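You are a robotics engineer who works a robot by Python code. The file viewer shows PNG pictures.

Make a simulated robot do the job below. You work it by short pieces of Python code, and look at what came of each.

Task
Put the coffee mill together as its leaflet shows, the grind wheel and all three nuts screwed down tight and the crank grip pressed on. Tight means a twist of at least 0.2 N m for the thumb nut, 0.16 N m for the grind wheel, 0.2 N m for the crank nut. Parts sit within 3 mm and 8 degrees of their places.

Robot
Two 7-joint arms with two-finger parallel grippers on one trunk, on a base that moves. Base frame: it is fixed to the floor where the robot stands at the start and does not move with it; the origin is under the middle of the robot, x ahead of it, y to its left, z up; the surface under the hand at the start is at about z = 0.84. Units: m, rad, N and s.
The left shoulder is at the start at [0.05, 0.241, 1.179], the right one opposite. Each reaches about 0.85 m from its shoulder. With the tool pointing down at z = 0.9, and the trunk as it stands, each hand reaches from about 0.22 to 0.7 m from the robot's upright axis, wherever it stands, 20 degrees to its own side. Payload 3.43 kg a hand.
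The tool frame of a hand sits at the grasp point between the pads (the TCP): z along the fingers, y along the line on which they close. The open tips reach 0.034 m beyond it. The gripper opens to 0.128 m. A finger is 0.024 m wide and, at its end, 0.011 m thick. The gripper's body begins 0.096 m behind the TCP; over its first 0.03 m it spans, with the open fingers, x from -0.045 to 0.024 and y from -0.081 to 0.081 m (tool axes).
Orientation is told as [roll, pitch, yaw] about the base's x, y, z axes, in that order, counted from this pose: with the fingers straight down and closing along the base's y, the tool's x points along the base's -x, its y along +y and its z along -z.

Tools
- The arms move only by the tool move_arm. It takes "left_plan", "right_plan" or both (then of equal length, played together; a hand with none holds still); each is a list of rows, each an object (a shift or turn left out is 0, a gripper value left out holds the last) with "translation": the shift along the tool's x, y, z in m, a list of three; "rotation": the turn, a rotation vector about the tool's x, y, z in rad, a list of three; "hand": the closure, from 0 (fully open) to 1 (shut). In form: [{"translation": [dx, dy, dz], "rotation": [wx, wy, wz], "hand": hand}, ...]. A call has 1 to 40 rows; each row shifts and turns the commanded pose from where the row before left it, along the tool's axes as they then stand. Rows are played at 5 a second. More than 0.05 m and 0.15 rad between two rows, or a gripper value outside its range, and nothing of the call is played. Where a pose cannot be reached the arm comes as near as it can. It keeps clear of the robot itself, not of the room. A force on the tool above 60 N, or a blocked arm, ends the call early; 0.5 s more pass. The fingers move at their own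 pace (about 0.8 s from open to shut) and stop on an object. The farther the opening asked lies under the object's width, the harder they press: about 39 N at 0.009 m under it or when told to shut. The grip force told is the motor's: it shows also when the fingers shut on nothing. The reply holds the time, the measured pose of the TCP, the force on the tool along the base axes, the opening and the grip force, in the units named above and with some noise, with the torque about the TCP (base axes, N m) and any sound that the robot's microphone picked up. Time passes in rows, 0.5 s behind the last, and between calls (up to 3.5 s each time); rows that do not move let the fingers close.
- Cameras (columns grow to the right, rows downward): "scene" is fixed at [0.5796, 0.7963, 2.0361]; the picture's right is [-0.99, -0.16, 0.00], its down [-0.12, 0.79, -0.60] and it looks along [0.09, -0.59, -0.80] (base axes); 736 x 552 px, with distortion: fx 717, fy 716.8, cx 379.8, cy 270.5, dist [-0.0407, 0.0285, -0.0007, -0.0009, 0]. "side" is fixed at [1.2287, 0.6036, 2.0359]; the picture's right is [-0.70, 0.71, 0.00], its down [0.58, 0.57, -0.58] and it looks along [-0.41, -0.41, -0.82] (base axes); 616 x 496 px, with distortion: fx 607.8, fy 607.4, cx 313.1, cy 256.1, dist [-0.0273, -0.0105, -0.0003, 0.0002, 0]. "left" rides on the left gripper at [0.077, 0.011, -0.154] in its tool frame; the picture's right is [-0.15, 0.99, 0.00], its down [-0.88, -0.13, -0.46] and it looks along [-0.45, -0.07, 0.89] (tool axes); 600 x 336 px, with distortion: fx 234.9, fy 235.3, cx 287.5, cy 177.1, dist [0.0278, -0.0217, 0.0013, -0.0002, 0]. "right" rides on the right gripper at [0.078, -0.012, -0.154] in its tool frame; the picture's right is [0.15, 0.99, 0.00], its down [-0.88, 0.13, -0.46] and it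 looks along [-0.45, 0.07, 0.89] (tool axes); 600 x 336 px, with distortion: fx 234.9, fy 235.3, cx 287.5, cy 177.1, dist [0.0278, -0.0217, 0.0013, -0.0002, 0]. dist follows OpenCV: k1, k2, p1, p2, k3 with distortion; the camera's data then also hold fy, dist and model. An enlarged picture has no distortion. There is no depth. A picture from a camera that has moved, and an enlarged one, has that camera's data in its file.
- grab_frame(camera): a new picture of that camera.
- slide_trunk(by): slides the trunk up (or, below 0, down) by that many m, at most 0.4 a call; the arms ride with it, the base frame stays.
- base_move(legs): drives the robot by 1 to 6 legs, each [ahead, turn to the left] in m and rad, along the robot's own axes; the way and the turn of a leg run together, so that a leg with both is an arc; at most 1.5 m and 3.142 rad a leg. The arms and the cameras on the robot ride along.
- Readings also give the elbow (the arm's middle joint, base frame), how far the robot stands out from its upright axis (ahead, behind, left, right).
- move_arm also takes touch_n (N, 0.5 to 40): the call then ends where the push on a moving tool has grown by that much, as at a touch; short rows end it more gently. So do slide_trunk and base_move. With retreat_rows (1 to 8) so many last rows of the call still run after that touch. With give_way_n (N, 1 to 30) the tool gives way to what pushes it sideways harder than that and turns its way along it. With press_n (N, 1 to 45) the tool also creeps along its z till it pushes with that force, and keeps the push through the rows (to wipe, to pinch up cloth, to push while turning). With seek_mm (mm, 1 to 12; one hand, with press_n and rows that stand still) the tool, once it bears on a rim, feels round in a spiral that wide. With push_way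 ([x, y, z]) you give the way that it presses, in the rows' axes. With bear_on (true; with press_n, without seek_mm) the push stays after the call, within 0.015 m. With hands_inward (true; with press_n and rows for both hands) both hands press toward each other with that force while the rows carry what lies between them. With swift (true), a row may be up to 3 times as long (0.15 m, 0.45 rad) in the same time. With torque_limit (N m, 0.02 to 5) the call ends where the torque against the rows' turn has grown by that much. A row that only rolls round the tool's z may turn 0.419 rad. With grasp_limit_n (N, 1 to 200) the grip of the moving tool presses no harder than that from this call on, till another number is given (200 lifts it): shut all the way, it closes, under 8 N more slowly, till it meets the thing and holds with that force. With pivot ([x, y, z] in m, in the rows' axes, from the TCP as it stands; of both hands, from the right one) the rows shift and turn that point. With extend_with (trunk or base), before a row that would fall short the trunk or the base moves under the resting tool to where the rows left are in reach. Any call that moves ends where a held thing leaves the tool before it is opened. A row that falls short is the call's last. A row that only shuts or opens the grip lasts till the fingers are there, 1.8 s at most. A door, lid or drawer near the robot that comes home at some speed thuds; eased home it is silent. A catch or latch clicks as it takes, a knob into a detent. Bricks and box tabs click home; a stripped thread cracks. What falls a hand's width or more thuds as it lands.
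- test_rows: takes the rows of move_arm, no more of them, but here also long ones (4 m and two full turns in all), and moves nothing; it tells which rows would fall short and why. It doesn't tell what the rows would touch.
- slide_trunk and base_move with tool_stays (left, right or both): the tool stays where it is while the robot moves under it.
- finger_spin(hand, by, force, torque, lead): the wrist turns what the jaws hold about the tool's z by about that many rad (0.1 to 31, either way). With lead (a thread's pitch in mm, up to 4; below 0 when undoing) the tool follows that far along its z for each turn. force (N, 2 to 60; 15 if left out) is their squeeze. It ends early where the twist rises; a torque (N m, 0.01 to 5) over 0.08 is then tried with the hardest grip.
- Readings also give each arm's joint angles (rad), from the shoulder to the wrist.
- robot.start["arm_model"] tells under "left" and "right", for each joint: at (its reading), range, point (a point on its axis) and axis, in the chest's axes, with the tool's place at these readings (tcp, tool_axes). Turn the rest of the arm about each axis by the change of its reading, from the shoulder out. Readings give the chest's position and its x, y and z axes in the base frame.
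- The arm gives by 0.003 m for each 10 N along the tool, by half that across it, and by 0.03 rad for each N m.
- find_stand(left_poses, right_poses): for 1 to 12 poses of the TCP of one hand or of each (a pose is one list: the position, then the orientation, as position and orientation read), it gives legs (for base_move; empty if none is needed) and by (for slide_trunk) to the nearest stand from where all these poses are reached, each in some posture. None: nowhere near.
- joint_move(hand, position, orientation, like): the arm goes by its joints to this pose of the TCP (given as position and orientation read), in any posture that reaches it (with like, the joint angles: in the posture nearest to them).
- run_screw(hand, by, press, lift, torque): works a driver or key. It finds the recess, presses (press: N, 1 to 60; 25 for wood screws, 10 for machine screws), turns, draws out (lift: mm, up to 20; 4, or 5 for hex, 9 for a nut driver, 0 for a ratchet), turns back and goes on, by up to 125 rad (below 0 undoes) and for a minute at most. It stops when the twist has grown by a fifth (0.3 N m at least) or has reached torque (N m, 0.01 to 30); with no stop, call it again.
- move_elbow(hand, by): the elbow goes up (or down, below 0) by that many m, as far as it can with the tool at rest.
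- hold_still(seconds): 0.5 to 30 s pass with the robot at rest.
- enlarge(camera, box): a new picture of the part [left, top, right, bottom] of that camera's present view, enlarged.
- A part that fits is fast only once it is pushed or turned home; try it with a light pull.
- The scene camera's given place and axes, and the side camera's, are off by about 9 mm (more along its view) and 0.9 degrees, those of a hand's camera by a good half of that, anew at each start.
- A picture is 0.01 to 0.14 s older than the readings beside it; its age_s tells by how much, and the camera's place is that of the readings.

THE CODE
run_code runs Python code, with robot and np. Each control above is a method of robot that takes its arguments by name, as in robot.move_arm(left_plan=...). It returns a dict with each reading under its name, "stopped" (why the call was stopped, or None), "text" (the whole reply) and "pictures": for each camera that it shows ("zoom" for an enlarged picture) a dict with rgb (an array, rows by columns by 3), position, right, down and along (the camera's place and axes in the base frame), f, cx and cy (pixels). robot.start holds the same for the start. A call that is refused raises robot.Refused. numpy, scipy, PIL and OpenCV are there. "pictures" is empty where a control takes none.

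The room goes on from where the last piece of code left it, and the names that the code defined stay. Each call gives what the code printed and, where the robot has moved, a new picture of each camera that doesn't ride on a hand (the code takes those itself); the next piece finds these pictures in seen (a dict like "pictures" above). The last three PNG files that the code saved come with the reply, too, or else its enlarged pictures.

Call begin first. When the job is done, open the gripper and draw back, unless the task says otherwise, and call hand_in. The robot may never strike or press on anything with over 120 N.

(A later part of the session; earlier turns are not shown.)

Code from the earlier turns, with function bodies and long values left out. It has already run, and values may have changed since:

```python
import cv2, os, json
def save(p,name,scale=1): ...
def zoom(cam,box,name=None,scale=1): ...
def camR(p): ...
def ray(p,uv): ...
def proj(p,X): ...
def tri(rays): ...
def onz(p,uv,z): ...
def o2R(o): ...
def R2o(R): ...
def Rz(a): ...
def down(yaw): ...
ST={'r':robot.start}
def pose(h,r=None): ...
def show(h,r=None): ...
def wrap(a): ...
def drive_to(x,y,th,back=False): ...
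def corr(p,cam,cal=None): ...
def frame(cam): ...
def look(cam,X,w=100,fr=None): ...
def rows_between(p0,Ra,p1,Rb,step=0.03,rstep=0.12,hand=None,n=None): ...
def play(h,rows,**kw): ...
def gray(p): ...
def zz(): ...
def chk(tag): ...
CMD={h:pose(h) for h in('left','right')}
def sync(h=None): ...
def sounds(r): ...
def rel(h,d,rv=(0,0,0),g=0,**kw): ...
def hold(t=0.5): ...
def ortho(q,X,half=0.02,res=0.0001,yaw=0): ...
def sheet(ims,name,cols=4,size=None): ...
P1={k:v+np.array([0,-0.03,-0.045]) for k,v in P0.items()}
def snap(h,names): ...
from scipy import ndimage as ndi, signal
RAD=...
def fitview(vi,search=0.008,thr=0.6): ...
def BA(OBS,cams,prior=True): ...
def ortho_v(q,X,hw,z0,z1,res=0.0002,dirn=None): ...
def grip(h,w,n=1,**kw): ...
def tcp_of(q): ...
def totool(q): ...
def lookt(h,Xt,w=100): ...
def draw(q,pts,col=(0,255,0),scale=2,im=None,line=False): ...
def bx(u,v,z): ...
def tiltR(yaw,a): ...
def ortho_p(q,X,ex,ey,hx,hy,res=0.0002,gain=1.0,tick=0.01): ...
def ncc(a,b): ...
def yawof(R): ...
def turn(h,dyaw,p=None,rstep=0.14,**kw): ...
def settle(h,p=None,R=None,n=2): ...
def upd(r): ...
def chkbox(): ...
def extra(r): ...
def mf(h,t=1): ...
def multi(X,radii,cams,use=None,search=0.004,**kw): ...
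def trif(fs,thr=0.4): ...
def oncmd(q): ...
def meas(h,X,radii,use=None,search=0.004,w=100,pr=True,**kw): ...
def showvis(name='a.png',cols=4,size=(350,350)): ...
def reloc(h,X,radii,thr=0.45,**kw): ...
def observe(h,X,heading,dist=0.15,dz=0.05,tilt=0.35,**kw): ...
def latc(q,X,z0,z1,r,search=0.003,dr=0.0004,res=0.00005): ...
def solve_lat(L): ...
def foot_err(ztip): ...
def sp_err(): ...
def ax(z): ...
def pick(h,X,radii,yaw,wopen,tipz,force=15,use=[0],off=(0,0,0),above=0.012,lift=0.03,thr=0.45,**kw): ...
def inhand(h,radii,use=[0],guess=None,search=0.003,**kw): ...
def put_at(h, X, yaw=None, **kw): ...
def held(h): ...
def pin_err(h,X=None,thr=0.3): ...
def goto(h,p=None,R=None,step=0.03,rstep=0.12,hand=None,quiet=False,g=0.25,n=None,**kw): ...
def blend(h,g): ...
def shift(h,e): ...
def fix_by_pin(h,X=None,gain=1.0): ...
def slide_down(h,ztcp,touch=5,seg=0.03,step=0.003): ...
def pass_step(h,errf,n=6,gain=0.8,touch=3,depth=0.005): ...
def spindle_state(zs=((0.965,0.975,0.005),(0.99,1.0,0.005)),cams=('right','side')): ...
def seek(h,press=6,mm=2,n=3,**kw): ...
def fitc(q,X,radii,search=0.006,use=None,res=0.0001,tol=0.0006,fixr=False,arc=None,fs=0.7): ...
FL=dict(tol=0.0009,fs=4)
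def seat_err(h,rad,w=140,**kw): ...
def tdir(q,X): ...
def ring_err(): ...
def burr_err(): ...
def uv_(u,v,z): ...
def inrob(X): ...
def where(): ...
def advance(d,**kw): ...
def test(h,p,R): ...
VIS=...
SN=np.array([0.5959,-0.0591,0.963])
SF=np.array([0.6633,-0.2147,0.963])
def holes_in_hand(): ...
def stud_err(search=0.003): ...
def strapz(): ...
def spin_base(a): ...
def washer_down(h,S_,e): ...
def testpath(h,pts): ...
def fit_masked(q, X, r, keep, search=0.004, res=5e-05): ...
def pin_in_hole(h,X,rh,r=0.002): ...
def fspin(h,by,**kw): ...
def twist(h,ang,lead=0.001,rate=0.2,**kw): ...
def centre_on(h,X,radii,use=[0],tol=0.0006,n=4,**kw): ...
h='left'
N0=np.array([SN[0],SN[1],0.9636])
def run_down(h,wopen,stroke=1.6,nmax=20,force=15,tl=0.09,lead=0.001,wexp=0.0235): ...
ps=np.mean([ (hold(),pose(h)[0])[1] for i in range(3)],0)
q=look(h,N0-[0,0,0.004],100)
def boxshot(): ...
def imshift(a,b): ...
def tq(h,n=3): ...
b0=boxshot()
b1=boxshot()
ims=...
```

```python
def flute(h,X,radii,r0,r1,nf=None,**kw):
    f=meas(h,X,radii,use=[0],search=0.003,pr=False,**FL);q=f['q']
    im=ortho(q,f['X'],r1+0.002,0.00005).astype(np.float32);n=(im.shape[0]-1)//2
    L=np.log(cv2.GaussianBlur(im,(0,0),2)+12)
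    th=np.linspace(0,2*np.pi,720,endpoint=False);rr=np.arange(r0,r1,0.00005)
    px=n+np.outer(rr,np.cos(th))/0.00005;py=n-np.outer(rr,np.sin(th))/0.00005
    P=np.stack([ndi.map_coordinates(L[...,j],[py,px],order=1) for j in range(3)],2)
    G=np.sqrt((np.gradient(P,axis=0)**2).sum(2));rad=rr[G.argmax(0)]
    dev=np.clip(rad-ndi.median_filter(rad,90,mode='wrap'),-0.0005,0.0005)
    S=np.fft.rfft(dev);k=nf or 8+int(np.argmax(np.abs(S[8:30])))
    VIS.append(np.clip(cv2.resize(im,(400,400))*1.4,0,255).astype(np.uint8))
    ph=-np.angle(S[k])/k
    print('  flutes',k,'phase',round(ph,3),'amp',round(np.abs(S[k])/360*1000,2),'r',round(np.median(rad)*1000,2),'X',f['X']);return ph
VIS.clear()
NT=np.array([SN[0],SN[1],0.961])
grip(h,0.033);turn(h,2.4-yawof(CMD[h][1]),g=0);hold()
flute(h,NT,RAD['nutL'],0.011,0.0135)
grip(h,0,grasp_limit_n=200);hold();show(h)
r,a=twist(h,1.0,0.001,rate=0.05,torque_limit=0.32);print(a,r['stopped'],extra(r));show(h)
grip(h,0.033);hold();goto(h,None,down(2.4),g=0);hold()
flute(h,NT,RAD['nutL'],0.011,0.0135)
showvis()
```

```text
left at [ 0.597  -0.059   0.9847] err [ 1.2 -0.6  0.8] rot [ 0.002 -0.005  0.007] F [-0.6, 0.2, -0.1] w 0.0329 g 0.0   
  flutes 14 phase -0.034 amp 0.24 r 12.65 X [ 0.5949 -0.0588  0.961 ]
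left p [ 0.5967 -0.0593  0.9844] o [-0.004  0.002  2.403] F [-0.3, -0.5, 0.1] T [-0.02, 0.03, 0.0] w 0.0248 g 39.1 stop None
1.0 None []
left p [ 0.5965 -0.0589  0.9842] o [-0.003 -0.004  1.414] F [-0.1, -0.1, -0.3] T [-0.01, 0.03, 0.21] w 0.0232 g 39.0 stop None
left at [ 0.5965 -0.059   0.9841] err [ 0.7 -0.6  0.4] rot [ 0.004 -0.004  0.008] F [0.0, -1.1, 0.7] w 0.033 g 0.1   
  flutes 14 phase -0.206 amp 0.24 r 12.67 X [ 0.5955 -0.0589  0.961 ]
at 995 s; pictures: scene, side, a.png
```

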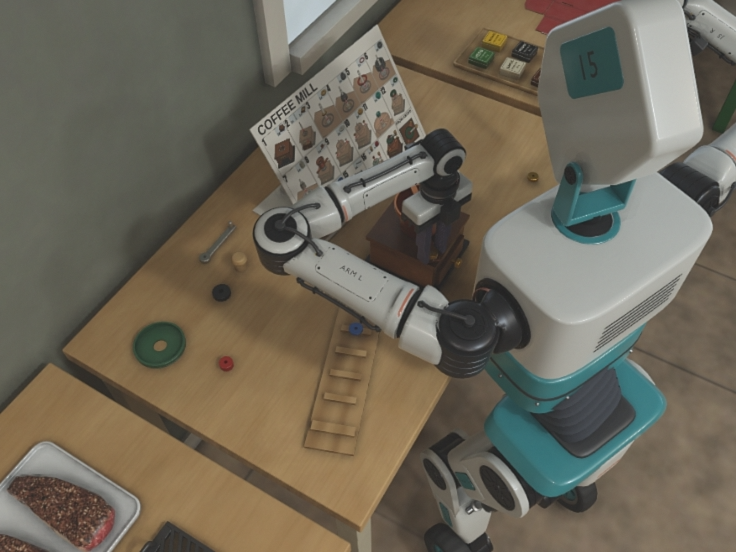

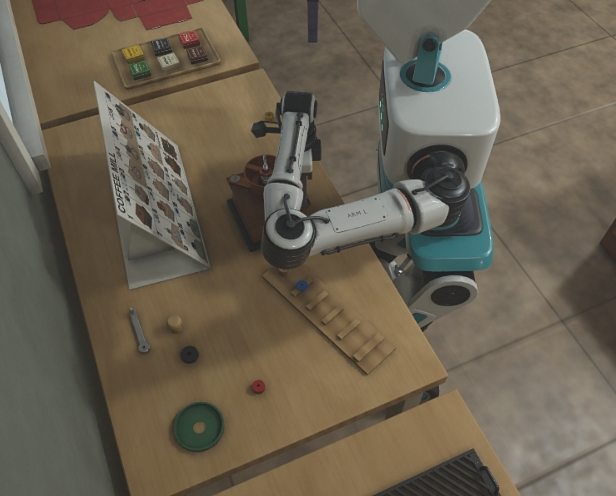

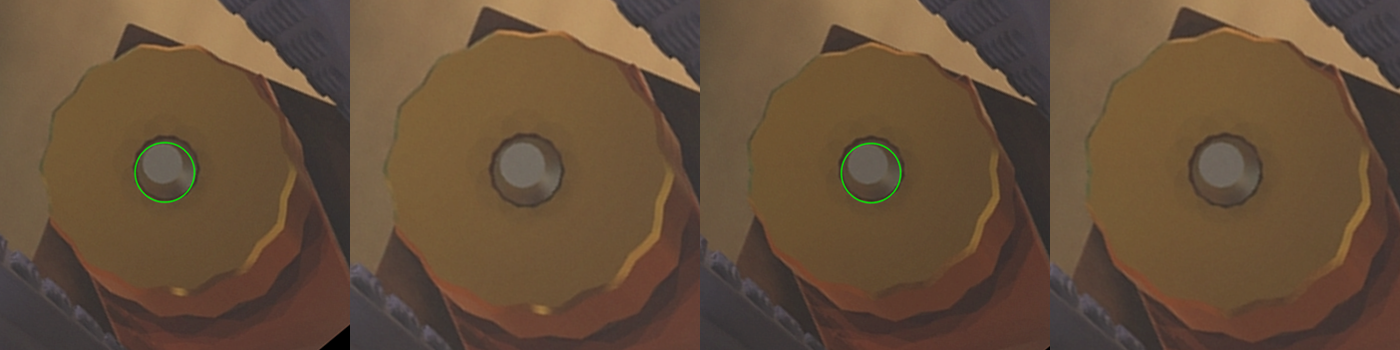

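```python
VIS.clear()
for k in range(3):
    grip(h,0,grasp_limit_n=200);hold();T0=tq(h,2);w0=ST['r']['left_width']
    r,a=twist(h,0.36,0.001,rate=0.06,torque_limit=0.25);print('turned',round(a,3),'T0',T0,'w',w0,r['left_width'],r['stopped'],extra(r),'T',r['left_torque'])
    grip(h,0.033);hold();goto(h,None,down(2.4),g=0,quiet=True);hold()
    flute(h,NT,RAD['nutL'],0.011,0.0135,nf=14)
showvis()
```

```text
turned 0.216 T0 [-0.02  -0.005 -0.015] w 0.0245 0.0231 stopped in row 5 (left hand): the torque grew by the amount asked; the commanded pose is now the measured one [] T [-0.03, -0.02, -0.14]
  flutes 14 phase -0.219 amp 0.23 r 12.65 X [ 0.5956 -0.059   0.961 ]
turned 0.233 T0 [-0.025  0.    -0.02 ] w 0.0243 0.0233 stopped in row 6 (left hand): the torque grew by the amount asked; the commanded pose is now the measured one [] T [0.0, 0.04, -0.13]
  flutes 14 phase 0.202 amp 0.21 r 12.65 X [ 0.5956 -0.0588  0.961 ]
turned 0.24 T0 [ 0.    -0.015  0.005] w 0.0242 0.0228 stopped in row 6 (left hand): the torque grew by the amount asked; the commanded pose is now the measured one [] T [-0.02, 0.0, -0.14]
  flutes 14 phase 0.21 amp 0.24 r 12.65 X [ 0.5957 -0.0585  0.961 ]
at 1013 s; pictures: scene, side, a.png
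```

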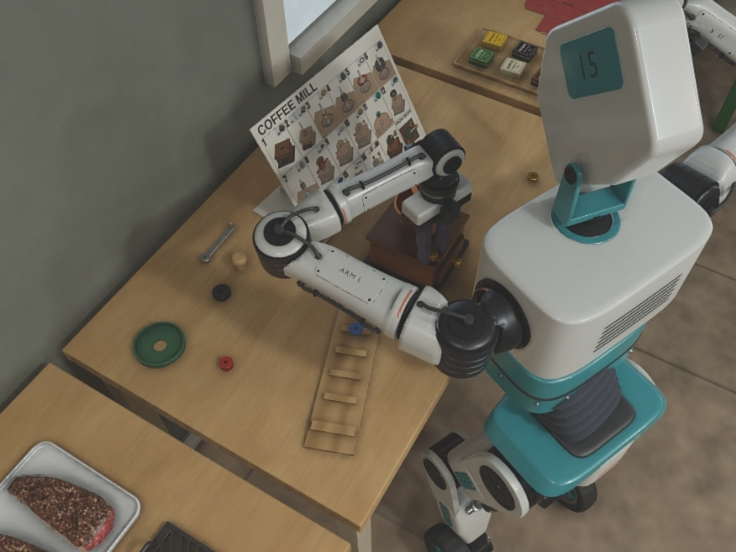

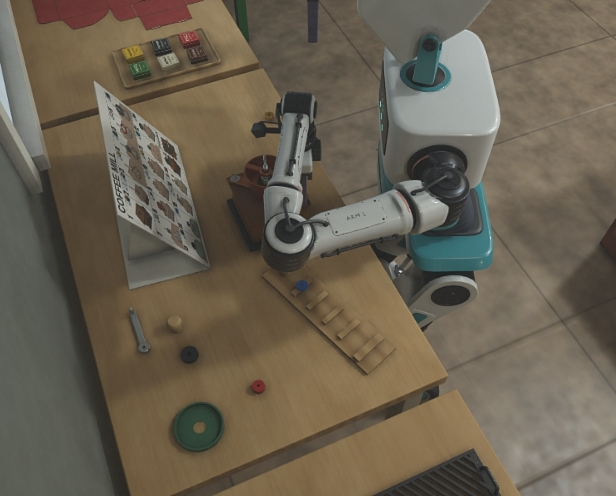

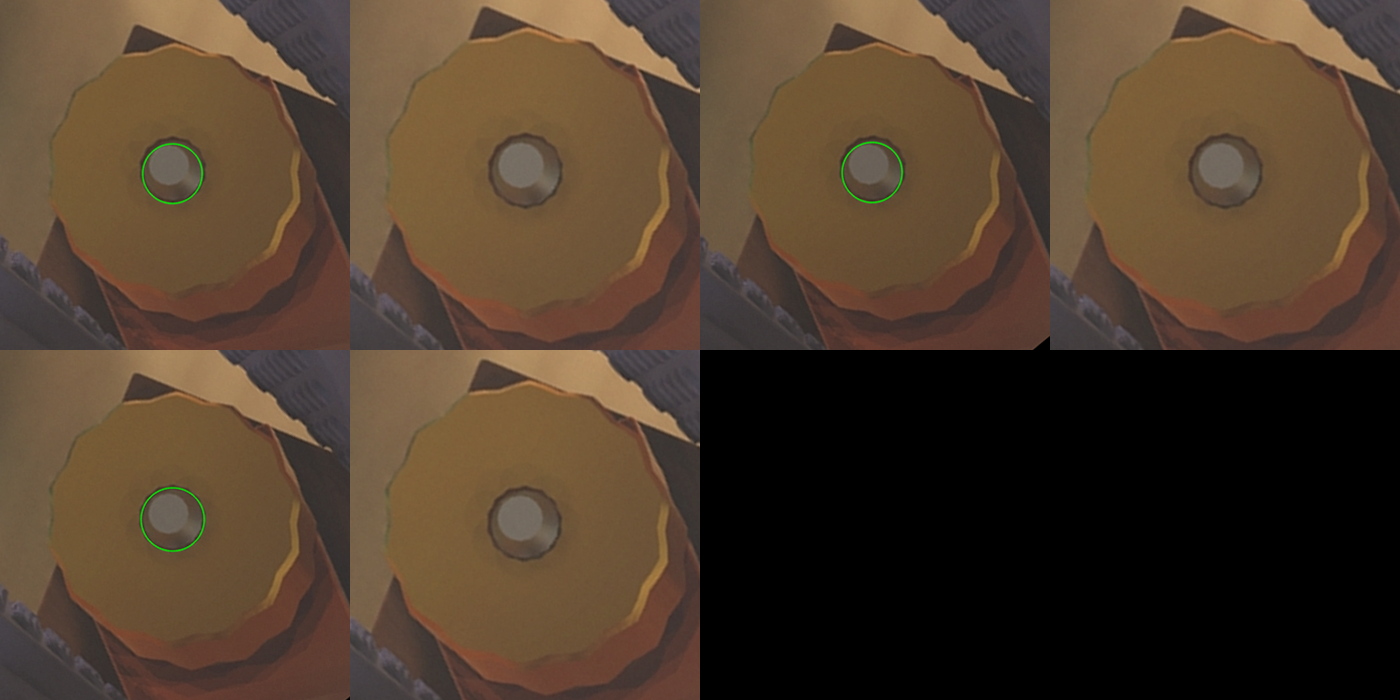

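```python
VIS.clear()
grip(h,0,grasp_limit_n=200);hold()
r,a=twist(h,0.6,0.0,rate=0.1,torque_limit=0.42);print('turned',round(a,3),r['left_width'],r['stopped'],extra(r),'T',r['left_torque'])
grip(h,0.034);hold();goto(h,None,down(2.4),g=0,quiet=True);hold()
flute(h,NT,RAD['nutL'],0.011,0.0135,nf=14)
rel(h,[0,0,0.04],step=0.01);
goto(h,[SN[0],SN[1]+0.02,1.13],g=0.25)
q=look('scene',NT,40);q2=look('side',NT,40)
VIS.append(np.asarray(q['rgb']).astype(np.uint8));VIS.append(np.asarray(q2['rgb']).astype(np.uint8))
showvis(size=(400,400))
```

```text
turned 0.6 0.023 None [] T [0.0, -0.03, 0.27]
  flutes 14 phase -0.143 amp 0.26 r 12.65 X [ 0.5955 -0.0586  0.961 ]
left at [ 0.5952 -0.0599  1.0256] err [-0.6 -1.5  2. ] rot [ 0.001 -0.001  0.008] F [0.4, -0.3, -0.5] w 0.0338 g 0.0   
left at [ 0.5955 -0.0414  1.132 ] err [-0.4 -2.3  2. ] rot [ 0.001 -0.001  0.008] F [-0.2, 0.8, 0.8] w 0.0338 g 0.0
at 1023 s; pictures: scene, side, a.png
```

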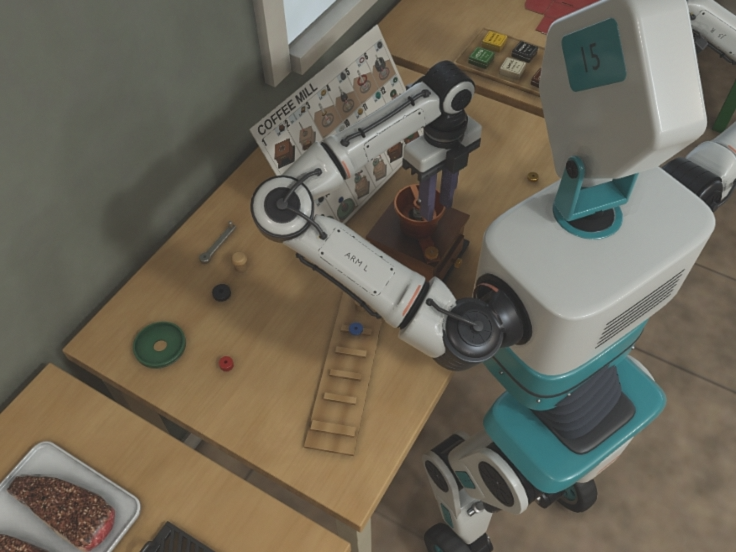

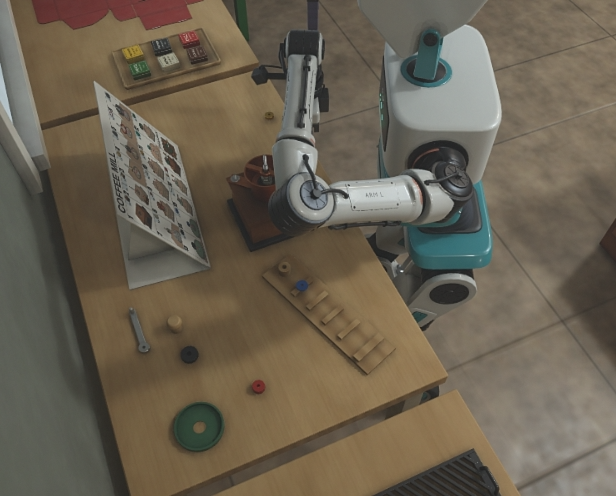

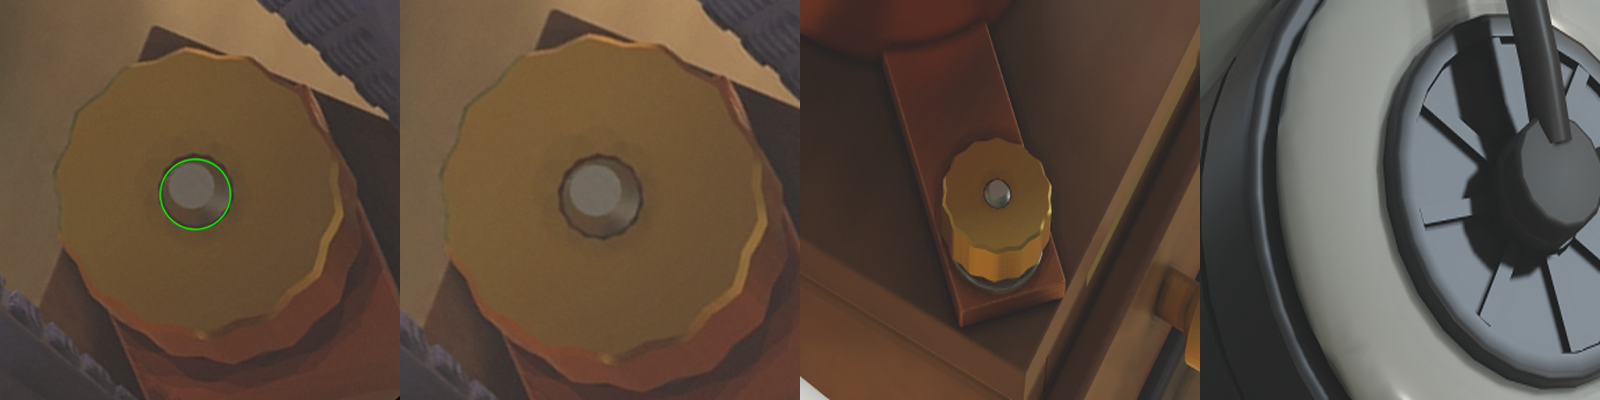

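```python
turn('left',3.0,p=[0.66,0.10,1.14]);print(ST['r']['left_joint angles'],ST['r']['left_elbow'])
spin_base(0.443)
show('left');show('right');print(ST['r']['right_joint angles'])
print(P1['nutR'])
```

```text
left at [0.6602 0.1002 1.1406] err [0.2 0.2 0.6] rot [-0.002 -0.001  0.001] F [-0.3, -0.3, -0.1] w 0.0338 g 0.0   
[2.539, 1.056, -1.758, 2.293, 2.361, -1.752, 1.192] [0.7888, 0.3643, 1.3082]
None []
base u,v,head 0.26 0.23 -0.007
left p [0.6379 0.246  1.1403] o [-0.001 -0.001 -0.444] F [-0.5, 0.2, 0.1] T [0.02, -0.03, -0.01] w 0.0338 g 0.0 stop None
right p [ 0.4599 -0.3556  1.1202] o [ 0.004  0.002 -0.371] F [-0.2, 0.4, -0.4] T [0.0, 0.01, -0.01] w 0.128 g 0.2 stop None
[2.967, 1.431, -2.381, 2.058, -1.14, 2.002, -2.489]
[ 0.3877 -0.4002  0.8551]
at 1032 s; pictures: scene, side
```

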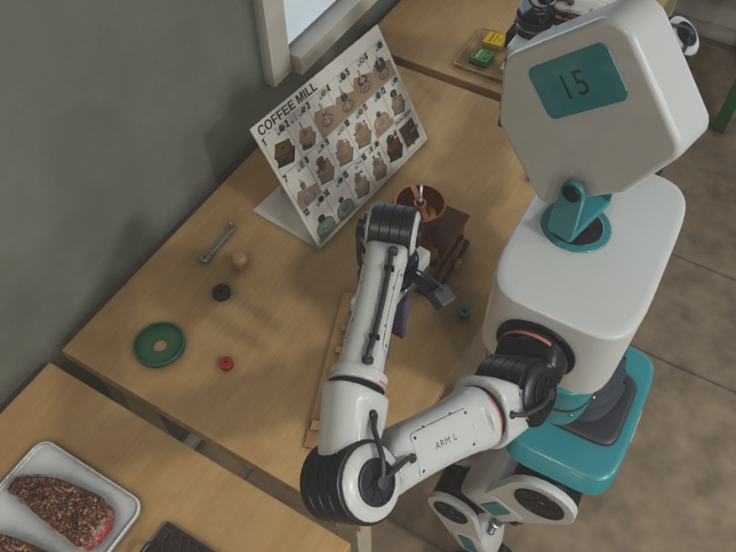

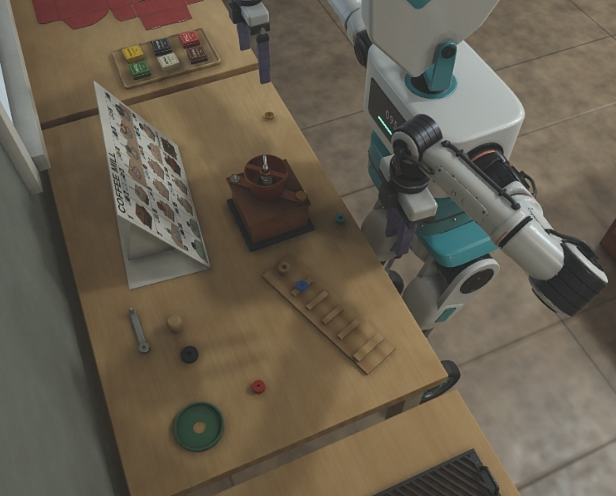

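```python
h='right'
X=np.array(P1['nutR'])
testpath(h,[([X[0],X[1],1.0],down(1.2)),([X[0],X[1],0.877],down(1.2))])
turn(h,1.2-yawof(CMD[h][1]),p=[X[0],X[1],0.97]);print(ST['r']['right_joint angles'])
testpath(h,[([X[0],X[1],1.06],down(1.2)),([SF[0],SF[1],1.06],down(1.98)),([SF[0],SF[1],0.98],down(2.8)),([SF[0],SF[1],0.98],down(1.2))])
VIS.clear()
f=meas(h,X,RAD['nutR'],use=[0],search=0.008,**FL);showvis()
```

```text
14 right hand would fall short: row 1, 2, 3, 4, 5, 6, 7, 8, 9, 10, 11, 13, 14 (row 1: joint 1, 6 at its end (1 is at the shoulder); short by 0.005 m and 0.052 rad; another posture of the arm reaches the last pose; with extend_with the robot looks for a place from which the rows are in reach)
right at [ 0.4554 -0.3574  1.112 ] err [ 67.7  42.8 142. ] rot [ 0.003  0.003 -1.484] F [-0.6, -0.6, -0.1] w 0.128 g 0.1   ['right hand out of reach, approached as far as the arm can: row 1 (row 1: joint 1, 6 at its end (1 is at the shoulder); short by 0.005 m and 0.035 rad)']
[2.955, 1.466, -2.375, 2.075, -1.168, 2.011, -2.58]
34 right hand would fall short: row 1, 2, 3, 4, 5, 6, 7, 8, 9, 10, 11, 12, 13, 14, 15, 16, 17, 18, 19, 20, 21, 22, 23 (row 1: joint 1, 6 at its end (1 is at the shoulder); short by 0.008 m and 0.105 rad; another posture of the arm reaches the last pose; with extend_with the robot looks for a place from which the rows are in reach)
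  meas [ 0.3862 -0.4007  0.8551] d [-1.48 -0.42] r [3.22] 1.0
at 1033 s; pictures: scene, side, a.png
```

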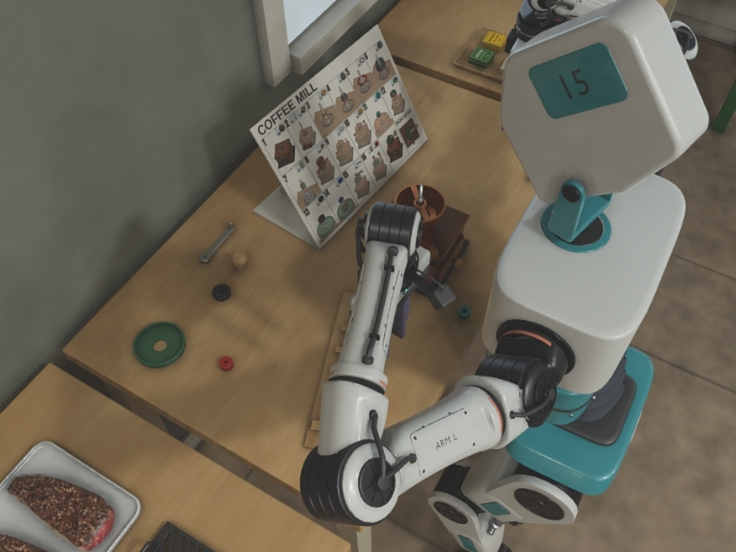

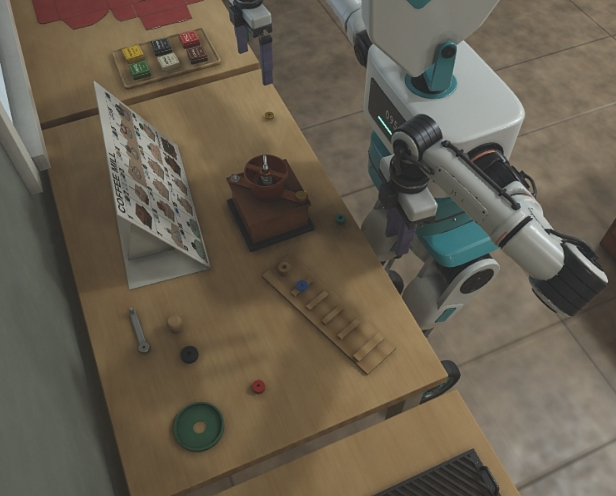

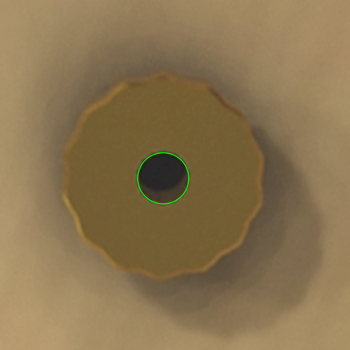

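```python
sync('right');print(robot.start['arm_model']['right']['at'],robot.start['arm_model']['right']['range']);print(ST['r']['right_elbow'],ST['r']['trunk travel left (down, up)'],ST['r']['chest position'])
p=CMD[h][0]
testpath(h,[([p[0],p[1],1.0],down(-0.8)),([X[0],X[1],0.95],down(-1.2)),([X[0],X[1],0.877],down(-1.2))])
testpath(h,[([p[0]+0.05,p[1],1.08],down(-0.8)),([X[0],X[1],0.95],down(-1.2)),([X[0],X[1],0.877],down(-1.2))])
```

```text
[2.1567, 0.65781, -1.56085, 1.68285, -1.05208, 1.87047, -2.03401] [[-1.15192, 2.96706], [-0.40143, 2.56563], [-2.56563, 2.56563], [0.03491, 2.51327], [-2.86234, 2.86234], [-2.00713, 2.00713], [-3.00197, 3.00197]]
[0.1946, -0.4127, 1.2117] [-0.342, 0.059] [0.3229, 0.125, 1.1705]
9 every row is in reach
10 every row is in reach
at 1033 s; pictures: scene, side
```

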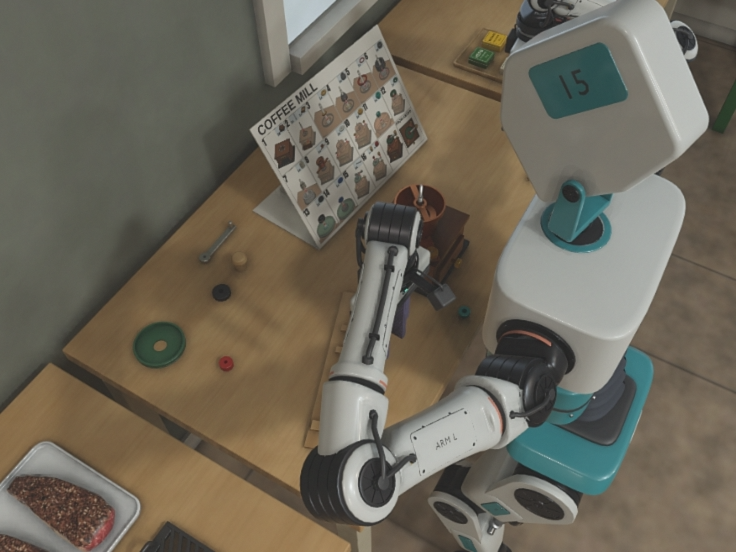

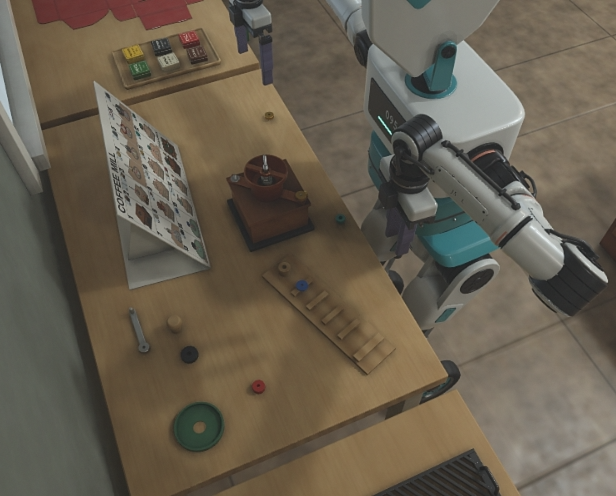

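```python
goto(h,[p[0],p[1],1.0],down(-0.8),quiet=True);goto(h,[X[0],X[1],0.95],down(-1.16));print(ST['r']['right_joint angles'])
ok=testpath(h,[([X[0],X[1],1.05],down(-1.16)),([SF[0],SF[1],1.05],down(-1.16)),([SF[0],SF[1],0.98],down(-0.36)),([SF[0],SF[1],0.98],down(-1.96))])
VIS.clear()
if ok: pick(h,X,RAD['nutR'],-1.16,0.036,0.845,force=15,**FL)
showvis()
```

```text
right at [ 0.386  -0.3989  0.9501] err [-1.7  1.3  0.1] rot [ 0.003 -0.001  0.004] F [-0.6, -0.1, -0.2] w 0.128 g 0.1   
[2.192, 1.998, -2.012, 2.255, -1.676, 1.827, -2.054]
26 every row is in reach
right at [ 0.3877 -0.4009  0.9003] err [ 0.  -0.7  1.2] rot [-0.003  0.002  0.005] F [-0.1, -0.5, 0.6] w 0.0359 g 0.1   
  meas [ 0.3866 -0.4001  0.8551] d [-1.11  0.12] r [3.24] 1.0
right at [ 0.3865 -0.4008  0.876 ] err [-1.2 -0.6 -1. ] rot [-0.002  0.001  0.003] F [0.1, -0.2, -0.4] w 0.0359 g 0.0   
  meas [ 0.3886 -0.4004  0.8551] d [ 0.88 -0.21] r [3.28] 1.0
  meas [ 0.3876 -0.4006  0.8551] d [-0.13 -0.37] r [3.28] 1.0
gripped 0.0237 13.0 [0.05, -0.27, 0.24]
right at [ 0.3876 -0.4004  0.9066] err [-0.1 -0.2 -0.4] rot [-0.004  0.     0.003] F [0.2, 0.9, -1.1] w 0.0237 g 12.7   
  in hand [-0.27 -0.41 21.95] r [3.23] 0.89
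at 1050 s; pictures: scene, side, a.png
```

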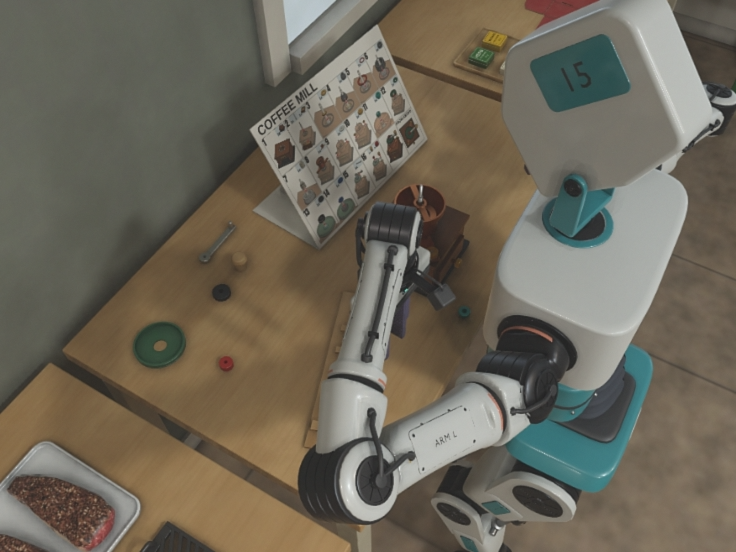

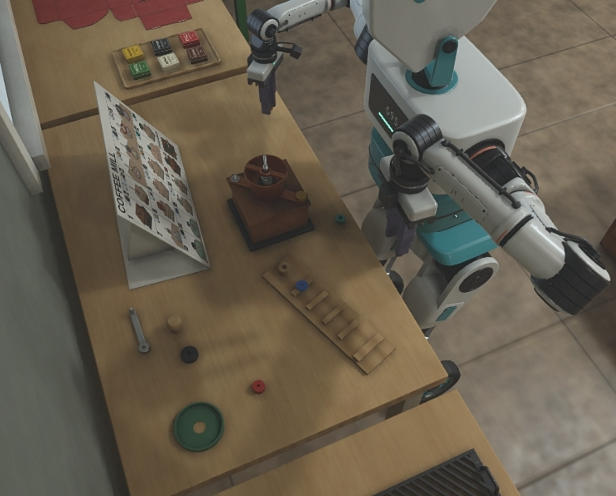

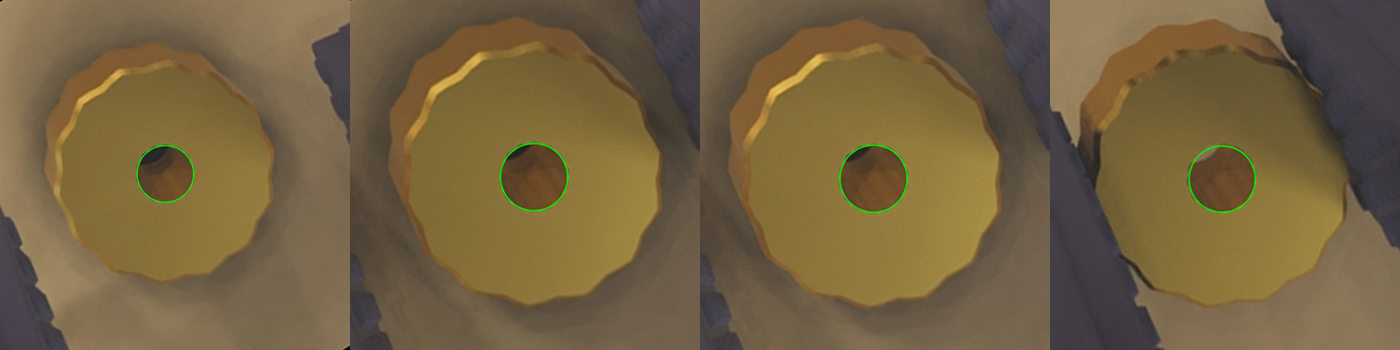

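```python
goto(h,[X[0],X[1],1.05],quiet=True)
put_at(h,[SF[0],SF[1],1.028],-1.16);hold()
put_at(h,[SF[0],SF[1],1.018],-1.16,g=0.35);hold()
VIS.clear()
inhand(h,RAD['nutR'],**FL)
e,f=pin_err(h,np.array(SF))
f2=meas(h,np.array([SF[0],SF[1],0.9475]),[0.011],search=0.003)
save(frame(h),'l.png',2);showvis()
```

```text
right at [ 0.6636 -0.2129  1.0496] err [ 0.   1.4 -0.3] rot [-0.003 -0.    -0.004] F [-0.4, 0.5, 0.1] w 0.0237 g 12.4   
right at [ 0.6632 -0.2133  1.0407] err [-0.4  1.   0.8] rot [-0.003 -0.    -0.004] F [-0.1, -0.7, 0.4] w 0.0237 g 13.0   
  in hand [-0.3  -0.41 21.95] r [3.22] 0.89
  pin [0.17 0.14] part-pin [-0.29  0.15] 0.87
  meas [ 0.6634 -0.2156  0.9475] d [ 0.13 -0.91] r [11.] 0.66
at 1057 s; pictures: scene, side, l.png, a.png
```

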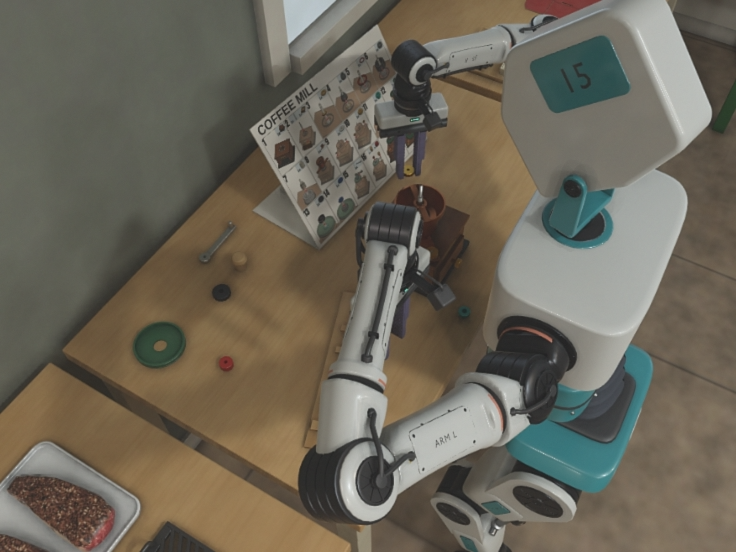

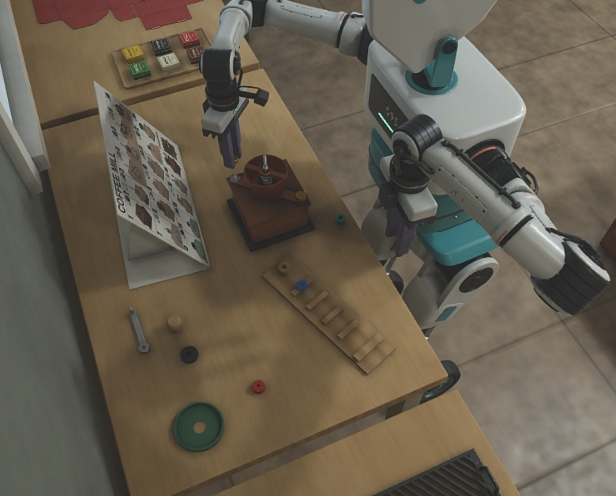

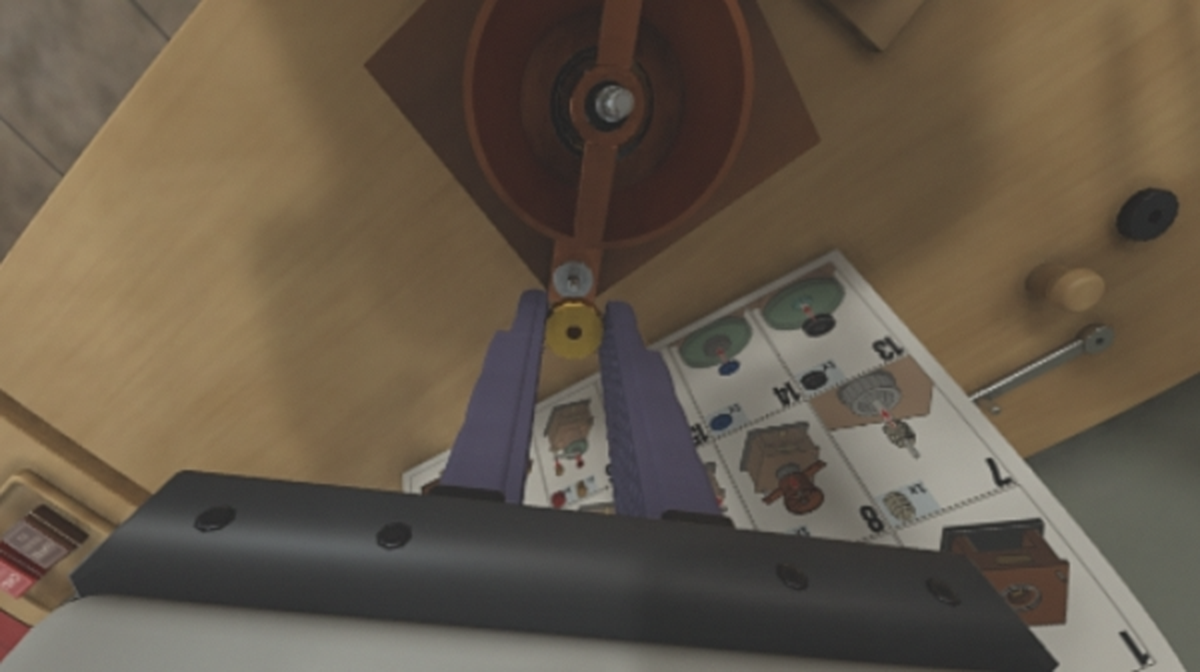

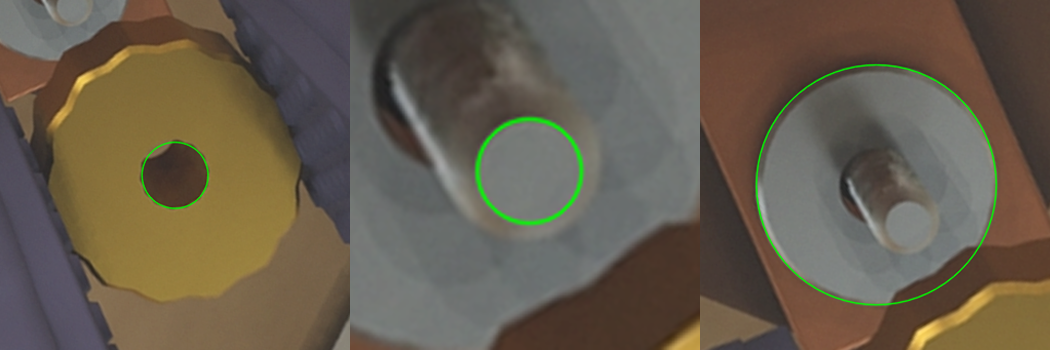

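```python
shift(h,np.array(SF)-f['X'])
r=put_at(h,[SF[0],SF[1],0.981],g=0,step=0.01);hold()
r=put_at(h,[SF[0],SF[1],0.9635],g=0,step=0.001,touch_n=2.5);hold()
print('held top',held(h));mf(h)
VIS.clear();inhand(h,RAD['nutR'],**FL);showvis()
```

```text
right at [ 0.6639 -0.2161  1.003 ] err [ 0.3 -1.9  0.1] rot [-0.002 -0.    -0.005] F [-0.2, 0.0, -0.8] w 0.0237 g 13.0   
right at [ 0.6641 -0.2134  0.9971] err [ 0.5  0.8 11.7] rot [-0.002 -0.    -0.003] F [-0.2, -0.3, -0.9] w 0.0237 g 13.2 STOP stopped in row 9 (right hand): the force on the tool changed by as much as  
held top [ 0.6633 -0.2147  0.9752]
right mean F [0.18, 0.03, -0.56] T [0.0, -0.03, -0.03] []
  in hand [-0.29 -0.41 21.95] r [3.22] 0.89
at 1063 s; pictures: scene, side, a.png
```

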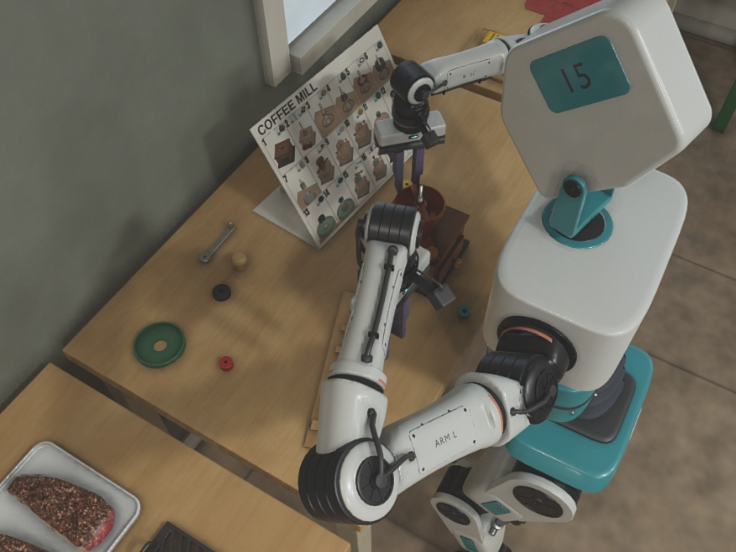

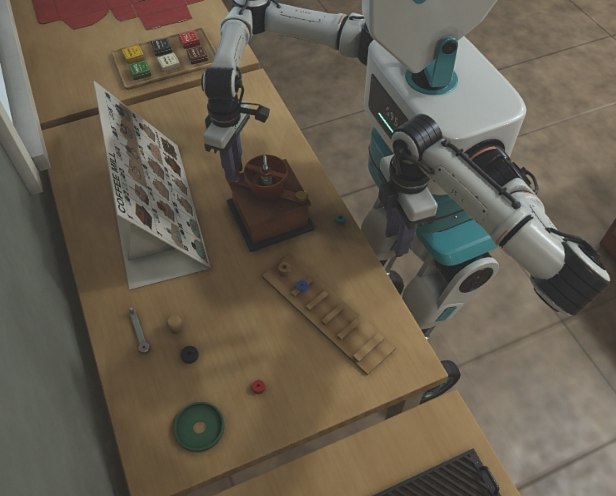

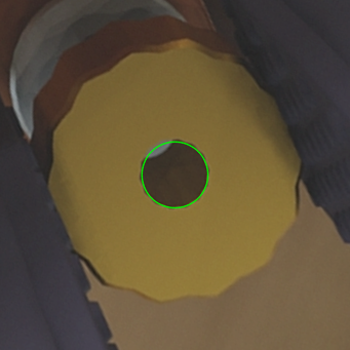

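```python
r=seek(h,6,1.5);F=mf(h);print(held(h))
VIS.clear();inhand(h,RAD['nutR'],**FL)
for c in ['scene','side']:
    q=look(c,held(h),40);VIS.append(np.asarray(q['rgb']).astype(np.uint8))
showvis(size=(420,420))
```

```text
seek [ -1.   -1.1 -13.6] None ['the right tool went since the first touch: [0.0, -0.0002, -0.002]'] F [-1.5, 2.8, 5.1]
right mean F [-1.5, 3.3, 5.64] T [0.0, 0.05, 0.01] []
[ 0.6623 -0.2158  0.9616]
  in hand [-1.25 -0.28 21.95] r [3.05] 0.89
at 1081 s; pictures: scene, side, a.png
```

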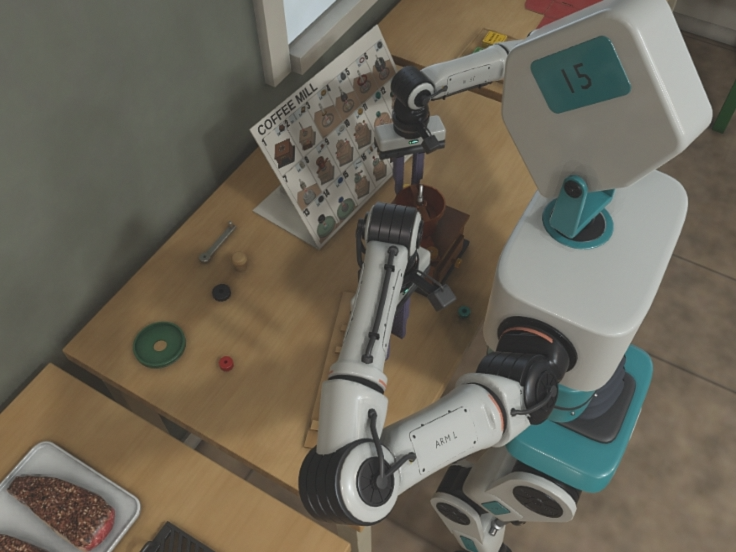

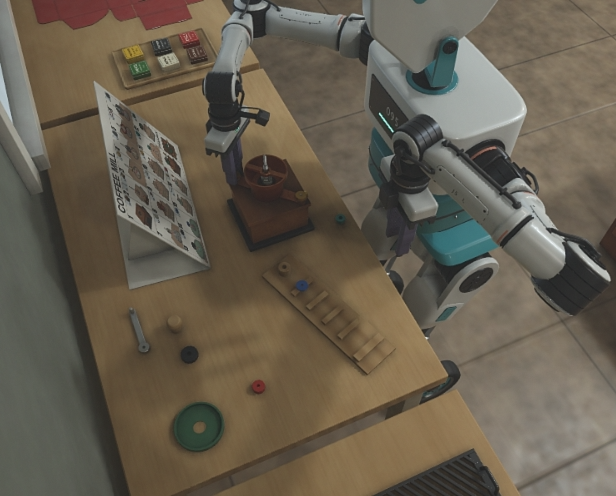

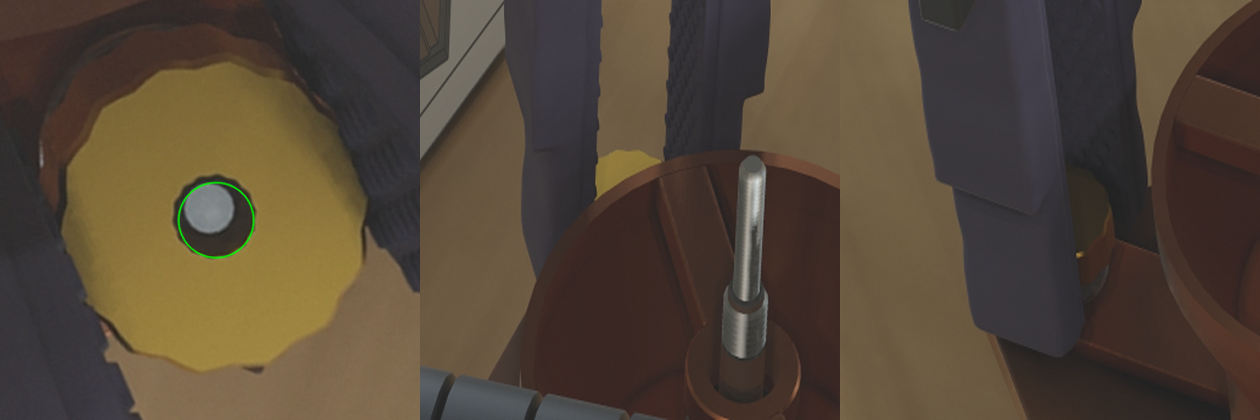

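```python
rel(h,F*[0.00015,0.00015,0.00015],quiet=True);mf(h)
r,a=twist(h,0.8,0.001,torque_limit=0.13);print(a,r['stopped'],extra(r));show(h)
grip(h,0.033);hold();sync(h);CMD[h]=(CMD[h][0],down(yawof(CMD[h][1])))
goto(h,None,down(-0.36),g=0);hold()
VIS.clear()
NF=np.array([SF[0],SF[1],0.9638])
f=centre_on(h,NF,RAD['nutR'],**FL)
for i in range(3):
    grip(h,0,grasp_limit_n=15);hold();w=ST['r'][h+'_width']
    rel(h,[0,0,-0.0006],quiet=True);F=np.array(hold()[h+'_mean force'])
    r,a=twist(h,1.6,0.001,torque_limit=0.13);print(i,w,F,round(a,2),r['stopped'],extra(r),r[h+'_torque'],r[h+'_contact_force'],r[h+'_position'])
    if r['stopped']: break
    grip(h,0.033);goto(h,CMD[h][0]+[0,0,0.0006],down(-0.36),rstep=0.14,g=0,quiet=True)
hold();f=meas(h,NF,RAD['nutR'],use=[0],**FL)
showvis()
```

```text
right mean F [-0.91, 3.83, 1.49] T [0.03, -0.01, 0.02] []
0.8 None []
right p [ 0.663  -0.2155  0.9832] o [-0.003  0.007 -1.954] F [-2.0, 3.9, 4.3] T [0.08, -0.02, 0.0] w 0.0237 g 13.3 stop None
right at [ 0.6632 -0.2169  0.9815] err [ 0.3 -1.5 -1.8] rot [ 0.006 -0.002 -0.01 ] F [-0.3, 0.9, 0.6] w 0.0327 g 0.0   
  tcp-part [-0.11 -0.72] [3.11] 0.95
0 0.0236 [-0.34  2.55  0.41] 1.6 None [] [0.02, 0.02, 0.02] [-0.6, 2.0, 0.2] [0.6624, -0.2161, 0.9826]
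1 0.0236 [1.27 2.16 1.82] 1.6 None [] [0.05, 0.0, 0.03] [-0.9, 2.6, -0.5] [0.6631, -0.2154, 0.9827]
2 0.0233 [-0.02  3.25 -0.14] 1.6 None [] [0.03, 0.01, 0.0] [-0.5, 3.1, 2.3] [0.6634, -0.2155, 0.9816]
  meas [ 0.6619 -0.2151  0.9638] d [-1.39 -0.41] r [2.77] 0.85
at 1114 s; pictures: scene, side, a.png
```

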